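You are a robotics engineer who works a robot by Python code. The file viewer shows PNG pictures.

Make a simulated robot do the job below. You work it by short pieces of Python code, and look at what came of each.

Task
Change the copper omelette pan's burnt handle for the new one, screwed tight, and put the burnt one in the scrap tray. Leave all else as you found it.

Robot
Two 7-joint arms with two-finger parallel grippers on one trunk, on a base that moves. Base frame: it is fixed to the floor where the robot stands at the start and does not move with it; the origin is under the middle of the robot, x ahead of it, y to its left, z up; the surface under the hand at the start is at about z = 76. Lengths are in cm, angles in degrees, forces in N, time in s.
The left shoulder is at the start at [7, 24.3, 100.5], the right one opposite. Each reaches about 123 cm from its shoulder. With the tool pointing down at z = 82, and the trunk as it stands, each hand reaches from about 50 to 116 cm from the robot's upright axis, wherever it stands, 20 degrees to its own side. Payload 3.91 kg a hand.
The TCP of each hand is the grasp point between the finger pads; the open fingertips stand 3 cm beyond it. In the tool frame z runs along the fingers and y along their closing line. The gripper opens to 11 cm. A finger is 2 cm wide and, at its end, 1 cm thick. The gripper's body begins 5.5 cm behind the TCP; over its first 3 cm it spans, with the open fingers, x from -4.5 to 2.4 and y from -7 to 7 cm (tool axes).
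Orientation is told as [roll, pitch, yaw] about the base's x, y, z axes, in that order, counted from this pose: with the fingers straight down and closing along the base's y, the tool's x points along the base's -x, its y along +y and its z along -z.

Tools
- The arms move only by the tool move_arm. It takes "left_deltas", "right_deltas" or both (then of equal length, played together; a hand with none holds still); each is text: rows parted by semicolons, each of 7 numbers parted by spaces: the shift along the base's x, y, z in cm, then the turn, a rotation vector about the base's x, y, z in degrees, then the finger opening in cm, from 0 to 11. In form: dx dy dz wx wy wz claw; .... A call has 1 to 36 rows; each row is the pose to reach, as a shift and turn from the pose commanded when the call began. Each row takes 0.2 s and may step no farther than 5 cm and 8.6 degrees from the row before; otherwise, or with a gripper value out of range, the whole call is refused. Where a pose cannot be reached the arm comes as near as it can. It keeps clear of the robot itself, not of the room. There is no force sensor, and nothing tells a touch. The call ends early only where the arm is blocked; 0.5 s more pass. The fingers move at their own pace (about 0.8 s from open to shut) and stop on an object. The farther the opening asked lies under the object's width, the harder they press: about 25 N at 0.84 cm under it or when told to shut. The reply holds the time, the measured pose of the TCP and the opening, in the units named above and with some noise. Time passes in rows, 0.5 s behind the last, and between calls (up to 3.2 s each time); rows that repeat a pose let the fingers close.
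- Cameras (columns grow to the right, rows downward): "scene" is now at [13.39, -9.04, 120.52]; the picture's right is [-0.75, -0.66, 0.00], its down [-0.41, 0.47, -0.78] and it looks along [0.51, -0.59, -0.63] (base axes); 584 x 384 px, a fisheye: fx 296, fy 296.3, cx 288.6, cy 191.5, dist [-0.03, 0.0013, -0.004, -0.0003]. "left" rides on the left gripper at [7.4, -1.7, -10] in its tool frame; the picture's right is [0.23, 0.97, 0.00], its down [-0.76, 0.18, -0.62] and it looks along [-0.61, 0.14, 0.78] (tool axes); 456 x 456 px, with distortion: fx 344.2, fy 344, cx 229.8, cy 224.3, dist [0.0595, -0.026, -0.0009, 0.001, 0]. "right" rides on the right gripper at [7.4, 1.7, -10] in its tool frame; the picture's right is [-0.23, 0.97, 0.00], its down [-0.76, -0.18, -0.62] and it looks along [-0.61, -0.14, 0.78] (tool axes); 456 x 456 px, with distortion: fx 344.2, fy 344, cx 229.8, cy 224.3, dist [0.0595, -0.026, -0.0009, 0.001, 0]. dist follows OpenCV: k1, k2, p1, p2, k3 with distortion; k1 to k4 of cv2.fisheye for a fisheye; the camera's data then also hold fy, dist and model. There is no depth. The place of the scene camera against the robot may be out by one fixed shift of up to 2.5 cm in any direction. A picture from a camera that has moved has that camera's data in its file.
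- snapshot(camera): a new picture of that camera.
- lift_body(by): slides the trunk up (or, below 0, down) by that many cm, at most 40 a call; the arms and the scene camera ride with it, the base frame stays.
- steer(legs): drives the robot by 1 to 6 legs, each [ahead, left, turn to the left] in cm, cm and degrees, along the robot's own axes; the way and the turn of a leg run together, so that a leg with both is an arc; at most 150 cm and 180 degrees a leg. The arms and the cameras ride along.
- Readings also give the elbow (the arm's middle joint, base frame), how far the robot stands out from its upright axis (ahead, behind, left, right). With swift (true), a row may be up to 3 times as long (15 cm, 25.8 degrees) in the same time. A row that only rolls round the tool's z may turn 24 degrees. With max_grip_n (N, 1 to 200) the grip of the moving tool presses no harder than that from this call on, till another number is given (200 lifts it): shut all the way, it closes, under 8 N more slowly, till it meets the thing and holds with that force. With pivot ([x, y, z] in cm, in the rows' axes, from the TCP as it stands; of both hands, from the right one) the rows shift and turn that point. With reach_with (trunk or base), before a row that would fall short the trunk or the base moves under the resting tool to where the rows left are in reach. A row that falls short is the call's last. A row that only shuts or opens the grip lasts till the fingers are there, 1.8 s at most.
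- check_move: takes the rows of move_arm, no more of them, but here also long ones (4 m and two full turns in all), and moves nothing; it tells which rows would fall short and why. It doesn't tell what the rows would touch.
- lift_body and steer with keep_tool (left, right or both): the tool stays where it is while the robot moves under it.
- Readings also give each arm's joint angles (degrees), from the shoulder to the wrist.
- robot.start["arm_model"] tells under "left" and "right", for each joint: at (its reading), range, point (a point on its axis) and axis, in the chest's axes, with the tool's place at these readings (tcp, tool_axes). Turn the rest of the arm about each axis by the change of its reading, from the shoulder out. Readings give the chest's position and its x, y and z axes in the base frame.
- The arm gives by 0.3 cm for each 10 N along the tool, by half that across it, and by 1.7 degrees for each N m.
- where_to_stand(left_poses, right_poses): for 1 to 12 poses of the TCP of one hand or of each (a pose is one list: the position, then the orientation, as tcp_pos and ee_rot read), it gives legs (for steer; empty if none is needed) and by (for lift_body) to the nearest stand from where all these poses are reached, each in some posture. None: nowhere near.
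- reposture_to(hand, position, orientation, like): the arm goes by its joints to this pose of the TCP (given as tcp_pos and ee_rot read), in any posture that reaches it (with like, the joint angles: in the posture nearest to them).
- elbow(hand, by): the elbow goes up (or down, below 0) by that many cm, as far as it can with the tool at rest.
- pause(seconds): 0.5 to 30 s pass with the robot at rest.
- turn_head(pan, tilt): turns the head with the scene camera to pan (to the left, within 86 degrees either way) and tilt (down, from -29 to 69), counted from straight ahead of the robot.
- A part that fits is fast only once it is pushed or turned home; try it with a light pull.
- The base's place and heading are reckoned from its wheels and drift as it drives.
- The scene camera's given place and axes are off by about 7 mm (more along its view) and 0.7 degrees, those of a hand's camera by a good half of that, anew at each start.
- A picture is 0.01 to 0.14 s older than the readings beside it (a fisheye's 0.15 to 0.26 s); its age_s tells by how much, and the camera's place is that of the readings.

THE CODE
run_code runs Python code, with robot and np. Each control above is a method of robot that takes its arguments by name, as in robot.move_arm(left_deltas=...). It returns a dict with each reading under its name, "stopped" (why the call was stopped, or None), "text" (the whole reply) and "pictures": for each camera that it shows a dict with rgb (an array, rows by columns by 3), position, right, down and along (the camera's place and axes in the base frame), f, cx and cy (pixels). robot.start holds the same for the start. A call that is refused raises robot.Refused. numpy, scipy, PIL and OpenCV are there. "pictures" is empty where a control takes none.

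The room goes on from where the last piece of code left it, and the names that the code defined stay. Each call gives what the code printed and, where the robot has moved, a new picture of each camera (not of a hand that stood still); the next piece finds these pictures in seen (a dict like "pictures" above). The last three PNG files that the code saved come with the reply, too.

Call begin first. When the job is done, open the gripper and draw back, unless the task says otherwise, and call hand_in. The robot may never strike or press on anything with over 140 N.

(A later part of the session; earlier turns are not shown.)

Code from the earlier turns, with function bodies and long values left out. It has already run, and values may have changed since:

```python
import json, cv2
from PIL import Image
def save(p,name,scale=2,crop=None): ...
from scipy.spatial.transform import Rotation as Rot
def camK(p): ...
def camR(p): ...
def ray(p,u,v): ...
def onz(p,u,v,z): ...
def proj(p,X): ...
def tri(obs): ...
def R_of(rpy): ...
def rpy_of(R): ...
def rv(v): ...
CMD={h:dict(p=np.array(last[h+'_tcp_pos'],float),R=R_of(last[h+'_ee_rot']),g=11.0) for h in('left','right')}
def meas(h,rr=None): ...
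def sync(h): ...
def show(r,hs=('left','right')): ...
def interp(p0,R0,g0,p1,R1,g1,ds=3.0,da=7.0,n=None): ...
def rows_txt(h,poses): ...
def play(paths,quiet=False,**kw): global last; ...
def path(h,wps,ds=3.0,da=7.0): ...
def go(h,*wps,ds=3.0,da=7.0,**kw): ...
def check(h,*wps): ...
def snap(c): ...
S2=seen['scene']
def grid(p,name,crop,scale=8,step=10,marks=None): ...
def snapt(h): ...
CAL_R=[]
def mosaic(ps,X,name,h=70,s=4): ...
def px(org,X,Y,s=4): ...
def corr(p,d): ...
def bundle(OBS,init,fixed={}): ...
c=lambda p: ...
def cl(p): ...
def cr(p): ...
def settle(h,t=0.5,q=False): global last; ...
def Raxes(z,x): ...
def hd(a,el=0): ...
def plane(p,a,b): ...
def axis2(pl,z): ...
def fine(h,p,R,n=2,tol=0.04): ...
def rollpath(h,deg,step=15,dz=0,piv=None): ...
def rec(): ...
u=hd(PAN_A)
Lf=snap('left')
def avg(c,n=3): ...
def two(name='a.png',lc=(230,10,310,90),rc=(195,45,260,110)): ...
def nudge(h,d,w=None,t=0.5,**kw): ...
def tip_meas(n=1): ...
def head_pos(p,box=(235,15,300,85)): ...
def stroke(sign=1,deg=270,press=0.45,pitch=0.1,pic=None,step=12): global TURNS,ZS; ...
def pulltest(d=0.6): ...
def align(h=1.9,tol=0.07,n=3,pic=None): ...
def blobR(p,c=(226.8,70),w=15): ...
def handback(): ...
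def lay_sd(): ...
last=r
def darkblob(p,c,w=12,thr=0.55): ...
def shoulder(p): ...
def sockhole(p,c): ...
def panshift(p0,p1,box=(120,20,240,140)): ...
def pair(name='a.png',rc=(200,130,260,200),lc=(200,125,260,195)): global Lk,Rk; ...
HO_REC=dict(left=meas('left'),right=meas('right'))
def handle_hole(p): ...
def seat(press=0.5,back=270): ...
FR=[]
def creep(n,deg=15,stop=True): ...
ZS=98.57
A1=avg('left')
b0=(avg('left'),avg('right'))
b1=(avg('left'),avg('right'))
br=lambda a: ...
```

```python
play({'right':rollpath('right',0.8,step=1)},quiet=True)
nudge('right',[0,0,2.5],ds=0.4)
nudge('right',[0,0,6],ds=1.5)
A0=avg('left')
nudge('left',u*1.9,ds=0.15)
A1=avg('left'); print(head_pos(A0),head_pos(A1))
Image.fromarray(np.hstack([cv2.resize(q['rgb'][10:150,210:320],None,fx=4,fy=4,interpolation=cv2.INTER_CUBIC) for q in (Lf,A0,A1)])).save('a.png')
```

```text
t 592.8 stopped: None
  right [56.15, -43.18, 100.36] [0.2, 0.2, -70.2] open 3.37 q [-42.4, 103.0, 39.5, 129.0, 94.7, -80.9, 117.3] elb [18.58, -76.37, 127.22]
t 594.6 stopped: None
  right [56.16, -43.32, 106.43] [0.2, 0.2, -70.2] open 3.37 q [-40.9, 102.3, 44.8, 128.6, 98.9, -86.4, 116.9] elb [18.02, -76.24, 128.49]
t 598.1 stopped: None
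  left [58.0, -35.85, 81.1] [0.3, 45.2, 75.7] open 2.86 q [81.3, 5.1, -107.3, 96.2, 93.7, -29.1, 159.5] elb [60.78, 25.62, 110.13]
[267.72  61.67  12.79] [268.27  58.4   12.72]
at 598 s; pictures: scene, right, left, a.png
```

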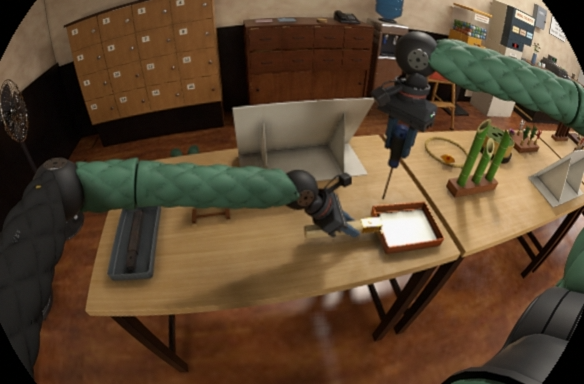

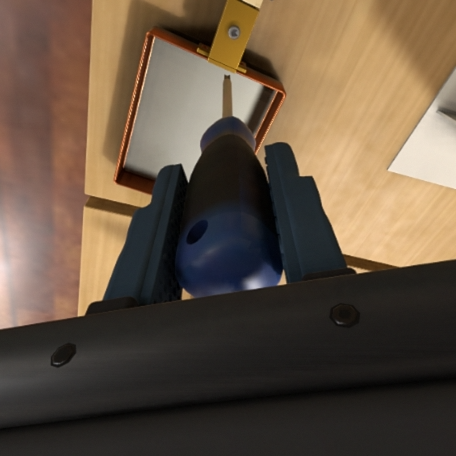

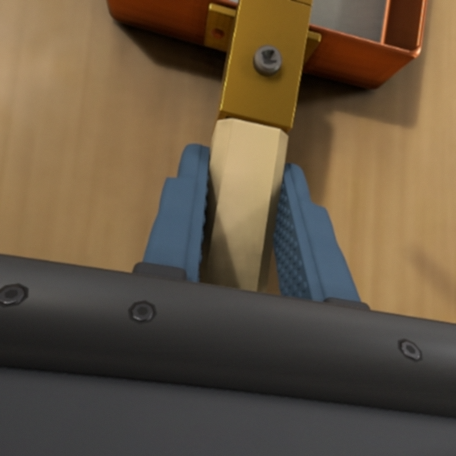

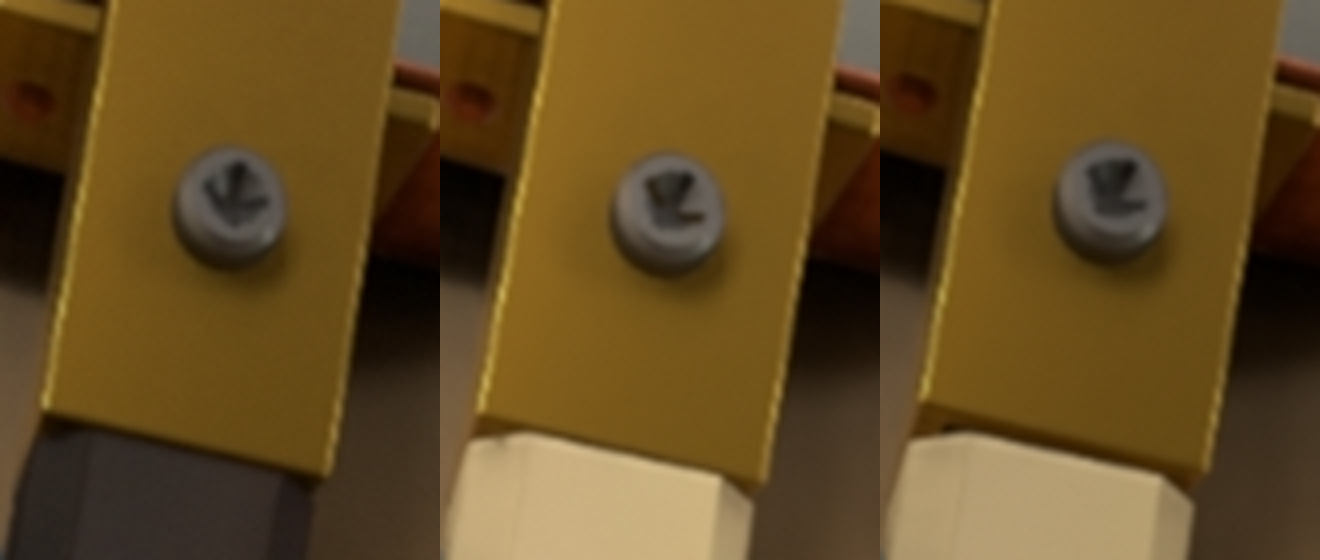

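```python
for k in range(4):
    nudge('left',-u*0.2,ds=0.1); hp=head_pos(avg('left')); print(hp)
    if hp[1]>61.2: break
nudge('left',-u*0.1,ds=0.1)
A2=avg('left')
go('left',(None,None,7),quiet=True); settle('left',0.5,True)
A3=avg('left')
Image.fromarray(np.hstack([cv2.resize(q['rgb'][10:150,210:320],None,fx=4,fy=4,interpolation=cv2.INTER_CUBIC) for q in (Lf,A2,A3)])).save('a.png')
p0=CMD['left']['p']
go('left',(p0+u*3+[0,0,6],),ds=1.5,quiet=True)
go('left',([63,-18,94],Raxes(hd(-97,-20),[0,0,1])),(HO_REC['left'][0]+[0,8,0],HO_REC['left'][1]),quiet=True)
sync('left'); fine('left',HO_REC['left'][0]+[0,8,0],HO_REC['left'][1],n=1)
play({'right':rollpath('right',142,step=12)},quiet=True)
Rr=HO_REC['right'][1]; Rr2=rv(-Rr[:,2]*-18)@Rr; Pr2=HO_REC['right'][0]+[0,0,-0.1]
print(rpy_of(Rr2))
sync('right'); go('right',([62,-28,106],[0,0,72]),(Pr2,Rr2),quiet=True); fine('right',Pr2,Rr2,n=1)
save(avg('left'),'b.png',2)
```

```text
t 599.1 stopped: None
  left [58.01, -35.88, 81.13] [0.3, 44.9, 75.5] open 2.86 q [81.3, 4.9, -107.3, 96.0, 93.9, -29.4, 159.3] elb [60.42, 25.33, 110.33]
[268.4   59.63  12.77]
t 600.2 stopped: None
  left [57.99, -35.97, 81.05] [0.3, 44.9, 75.5] open 2.86 q [81.4, 4.8, -107.2, 95.9, 93.8, -29.5, 159.4] elb [60.25, 25.48, 110.12]
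[267.75  62.06  12.87]
t 601.0 stopped: None
  left [58.17, -35.95, 81.04] [0.3, 45.0, 75.5] open 2.86 q [81.2, 4.7, -107.2, 95.8, 93.9, -29.5, 159.3] elb [60.46, 24.97, 110.32]
t 609.1 stopped: None
  left [66.2, -7.99, 98.09] [-156.5, 89.7, -66.2] open 6.97 q [48.6, 37.7, -63.4, 113.4, 129.0, -26.6, 112.9] elb [41.64, 54.93, 90.82]
[-1.36  3.87 71.86]
t 616.4 stopped: None
  right [66.12, -18.06, 102.31] [-1.6, 3.9, 71.8] open 3.37 q [-55.3, 139.4, 50.5, 120.2, 103.7, -68.7, -3.9] elb [43.52, -57.53, 142.3]
at 616 s; pictures: scene, right, left, a.png, b.png
```

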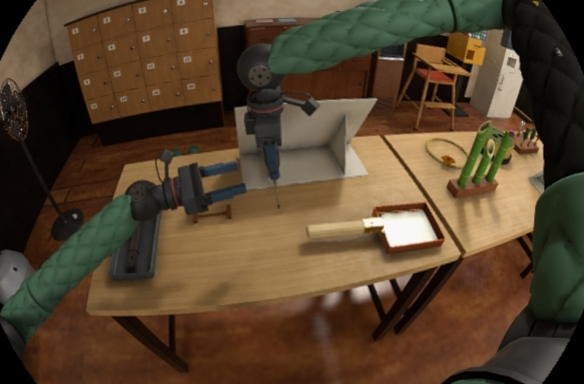

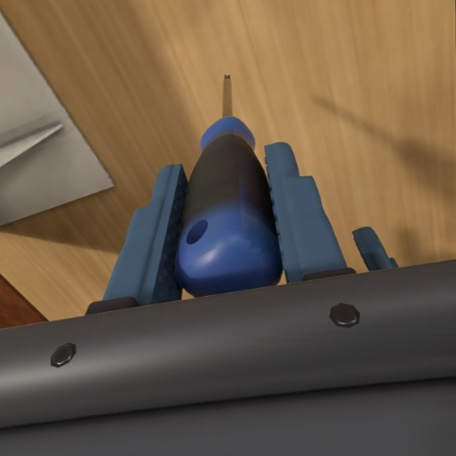

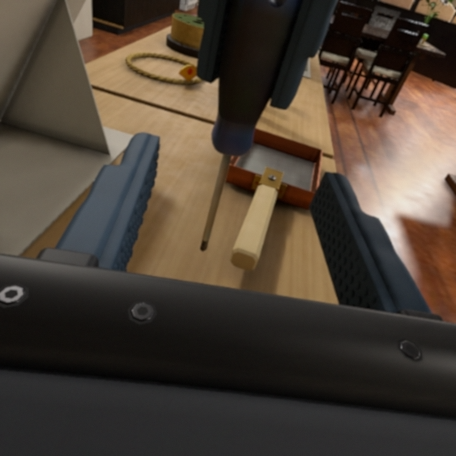

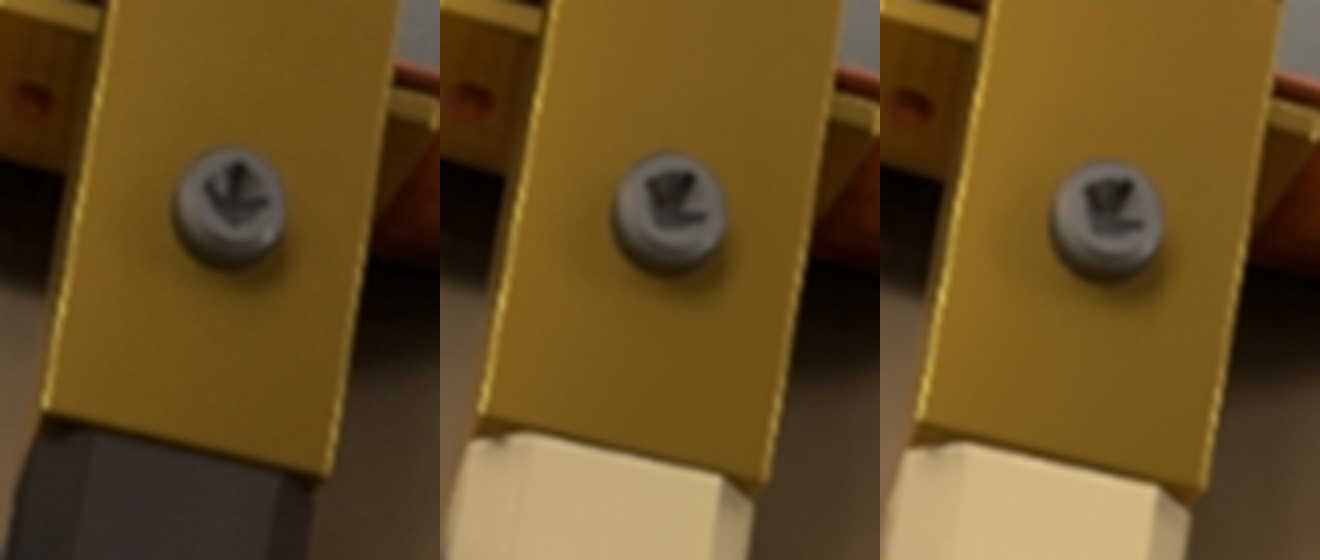

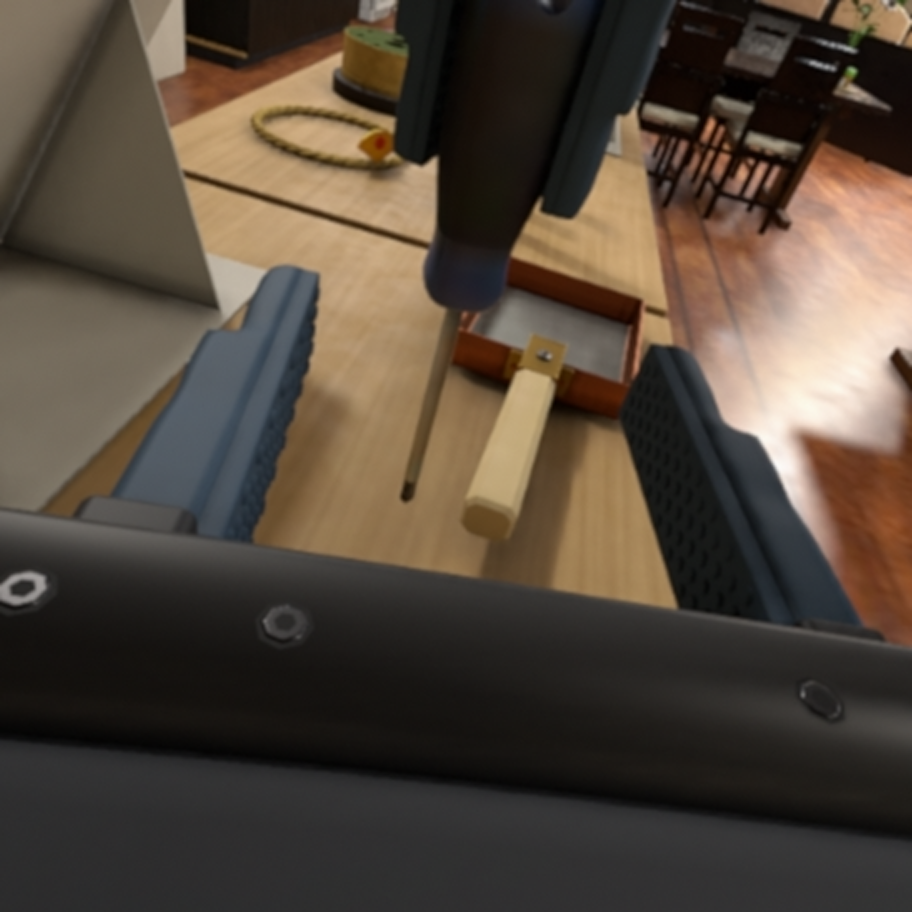

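```python
HO_REC['left']=(HO_REC['left'][0]+[0,0,-0.12],HO_REC['left'][1])
handback()
save(avg('left'),'b.png',1.5)
```

```text
t 619.7 stopped: None
  left [66.05, -16.1, 98.0] [-157.6, 89.7, -67.4] open 6.97 q [53.8, 30.9, -70.3, 110.7, 124.6, -20.1, 117.2] elb [46.56, 49.22, 92.06]
t 621.1 stopped: None
  left [66.1, -16.13, 98.03] [-133.2, 89.4, -43.0] open 2.84 q [53.7, 30.8, -70.1, 110.6, 124.5, -20.1, 116.9] elb [46.55, 48.71, 91.84]
  right [66.14, -18.16, 102.25] [-1.6, 4.0, 71.7] open 3.37 q [-55.2, 139.4, 50.6, 120.2, 103.9, -68.8, -4.0] elb [43.95, -56.89, 141.6]
t 624.6 stopped: None
  left [66.07, -16.15, 97.9] [-129.4, 89.4, -39.3] open 2.84 q [53.6, 30.9, -70.2, 110.7, 124.5, -20.2, 116.9] elb [46.73, 49.11, 91.9]
  right [65.94, -17.58, 111.02] [-1.6, 3.9, 71.8] open 6.05 q [-49.5, 139.0, 54.0, 118.9, 111.1, -74.5, -6.8] elb [40.75, -57.54, 145.66]
at 625 s; pictures: scene, right, left, a.png, b.png
```

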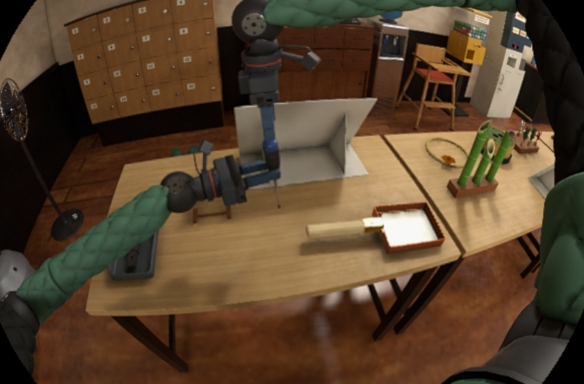

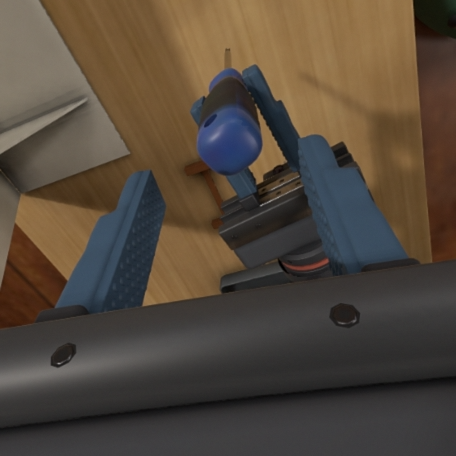

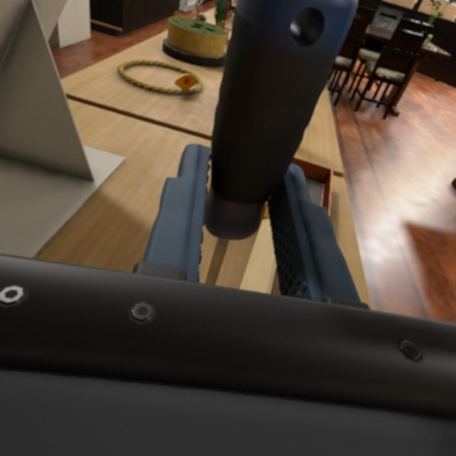

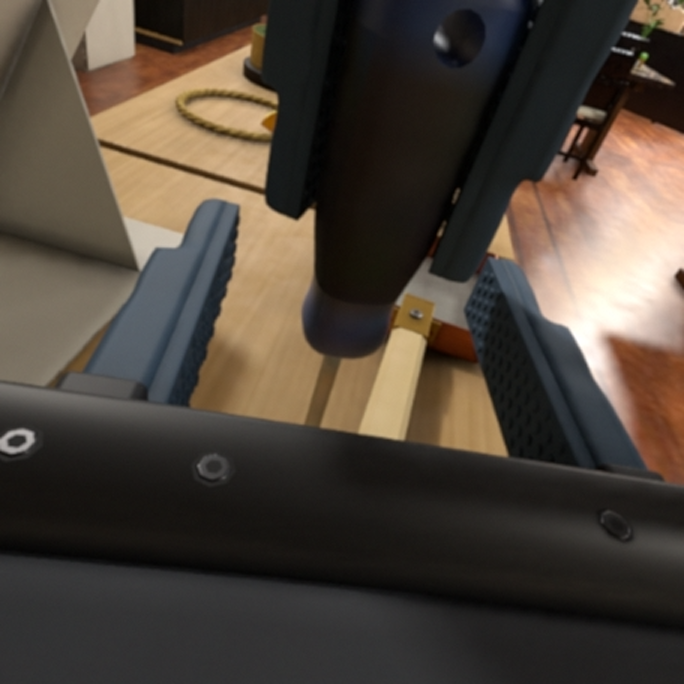

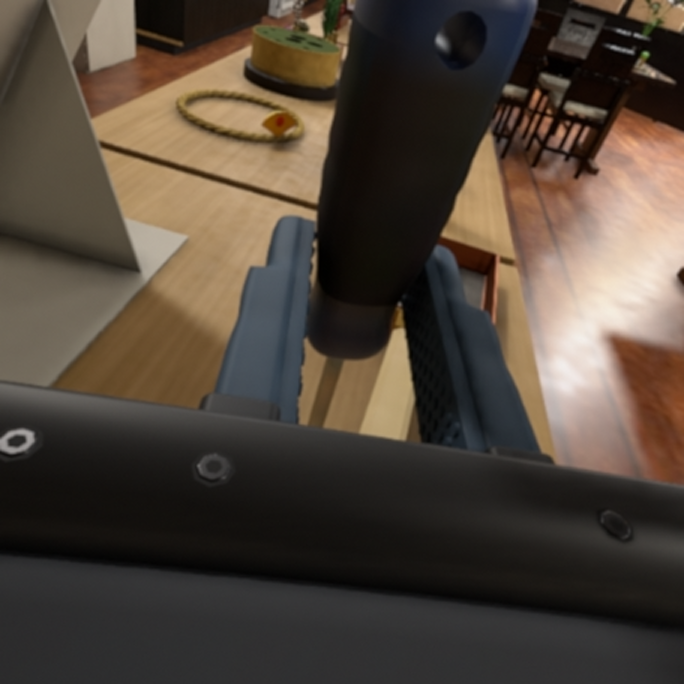

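```python
lay_sd()
go('left',(CMD['left']['p']+[0,0,-0.1],),quiet=True)
go('left',(None,None,6),quiet=True); settle('left',0.5,True)
go('left',(CMD['left']['p']+[0,0,9],),ds=1.5,quiet=True); settle('left',0.5,True)
save(avg('left'),'a.png',1.5)
sc=np.array([56.6,-41.6,81.41])
sync('right')
Rt=R_of([0,-30,-10]); pos=sc+Rt@np.array([1.5,0,-9.5])
go('right',([55,-41,98],[0,0,-10],11),(pos,Rt),quiet=True); settle('right')
Rf=avg('right')
u0,v0=proj(cr(Rf),sc).astype(int)
Image.fromarray(np.hstack([cv2.resize(CAL_R[6]['rgb'][64:204,166:306],None,fx=4,fy=4,interpolation=cv2.INTER_CUBIC),cv2.resize(Rf['rgb'][v0-70:v0+70,u0-70:u0+70],None,fx=4,fy=4,interpolation=cv2.INTER_CUBIC)])).save('b.png')
```

```text
t 634.0 stopped: None
  left [98.76, 6.88, 82.57] [0.3, -0.7, 78.5] open 2.84 q [88.6, 16.5, -108.4, 59.5, 98.1, -73.3, 120.6] elb [60.0, 36.29, 116.44]
t 635.9 stopped: None
  left [98.78, 6.96, 79.6] [0.3, -0.7, 78.5] open 2.84 q [86.5, 16.0, -108.2, 58.0, 96.9, -72.1, 120.1] elb [59.66, 35.44, 114.53]
t 643.5 stopped: None
  right [50.74, -40.43, 88.77] [0.1, -29.8, -10.2] open 10.98 q [-47.5, 94.6, 24.3, 144.9, 41.1, -66.6, 81.1] elb [13.81, -77.93, 120.46]
at 644 s; pictures: scene, right, left, a.png, b.png
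```

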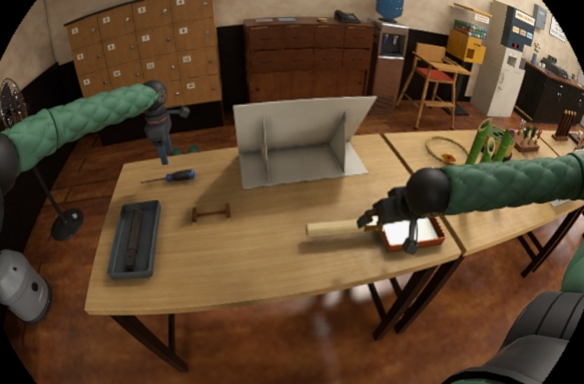

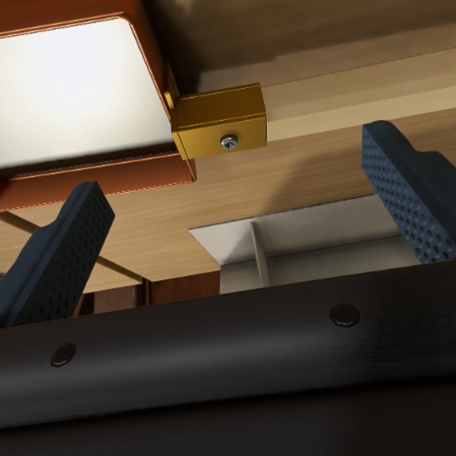

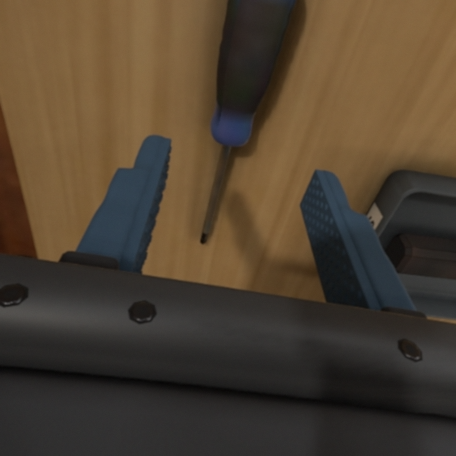

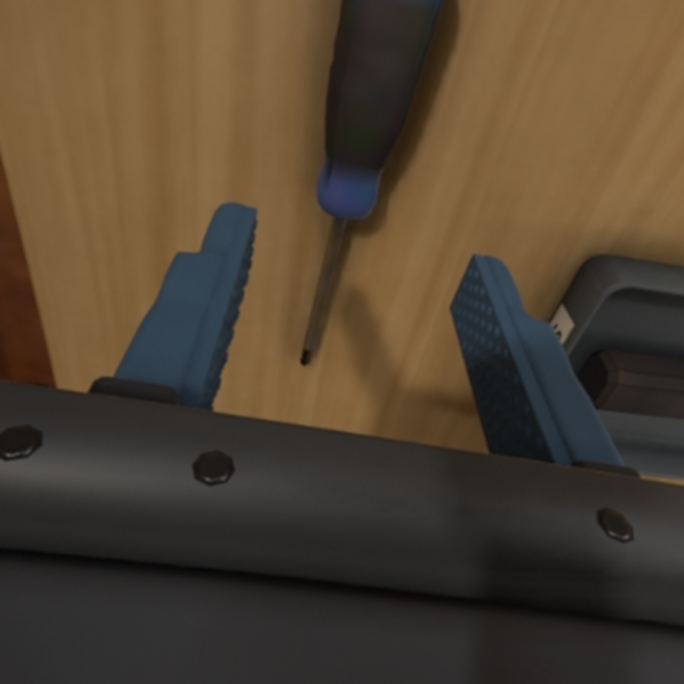

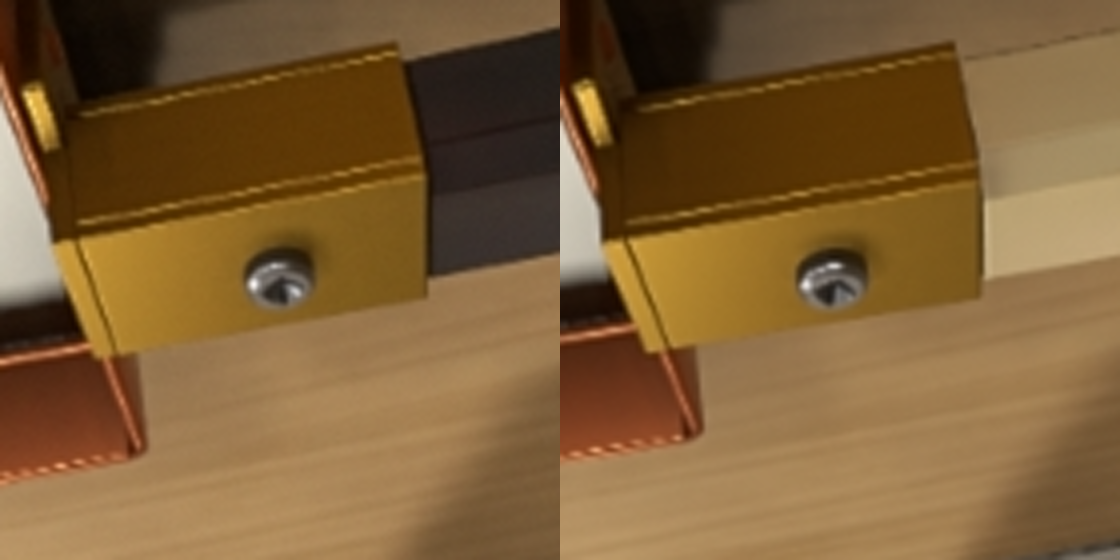

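```python
sync('left');sync('right')
play({'right':path('right',[([53,-44,100],[0,-10,-10],11),([52,-52,110],[0,0,0])]),
      'left':path('left',[([92,8,102],None,11),([78,15,112],[0,0,10])])},quiet=True)
last=robot.turn_head(pan=-10,tilt=42); settle(['left','right'],1.0)
Sf=avg('scene')
Image.fromarray(np.vstack([cv2.resize(q['rgb'][90:310,90:584],None,fx=2.4,fy=2.4,interpolation=cv2.INTER_CUBIC) for q in (S2,Sf)])).save('a.png')
```

```text
t 650.0 stopped: None
  left [78.05, 14.9, 112.09] [-0.4, 0.0, 10.3] open 11.0 q [106.6, 40.6, -98.5, 101.2, 102.7, -89.3, 70.0] elb [48.63, 56.75, 130.74]
  right [51.91, -51.86, 110.15] [-0.4, 0.0, 0.0] open 10.98 q [-26.3, 88.7, 40.4, 127.6, 97.2, -101.7, 37.6] elb [10.16, -78.4, 119.11]
at 650 s; pictures: scene, right, left, a.png
```

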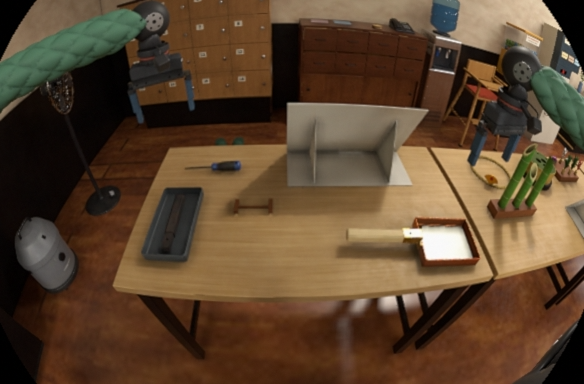

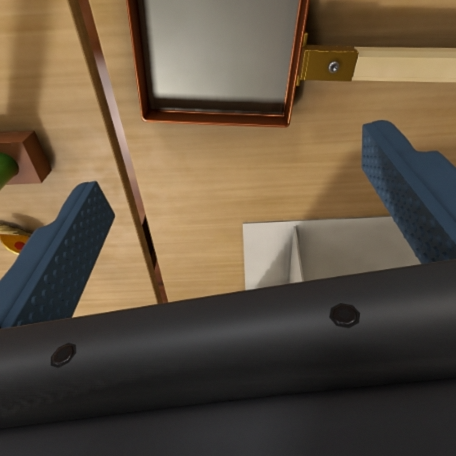

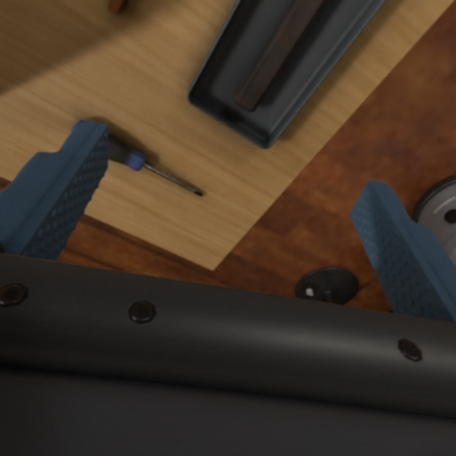

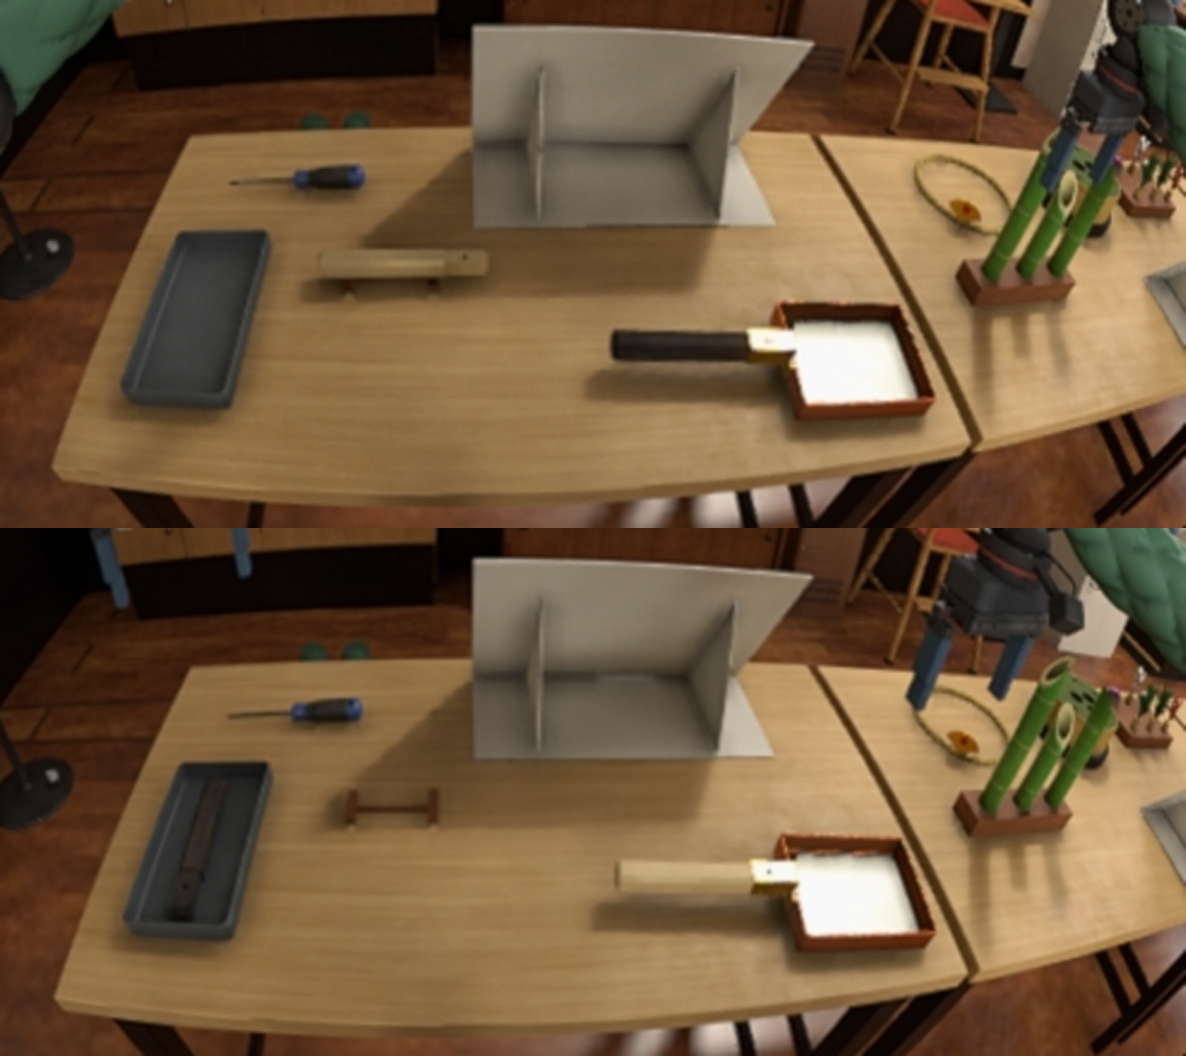

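Request:
hand_in()

```text
Handed in.
```

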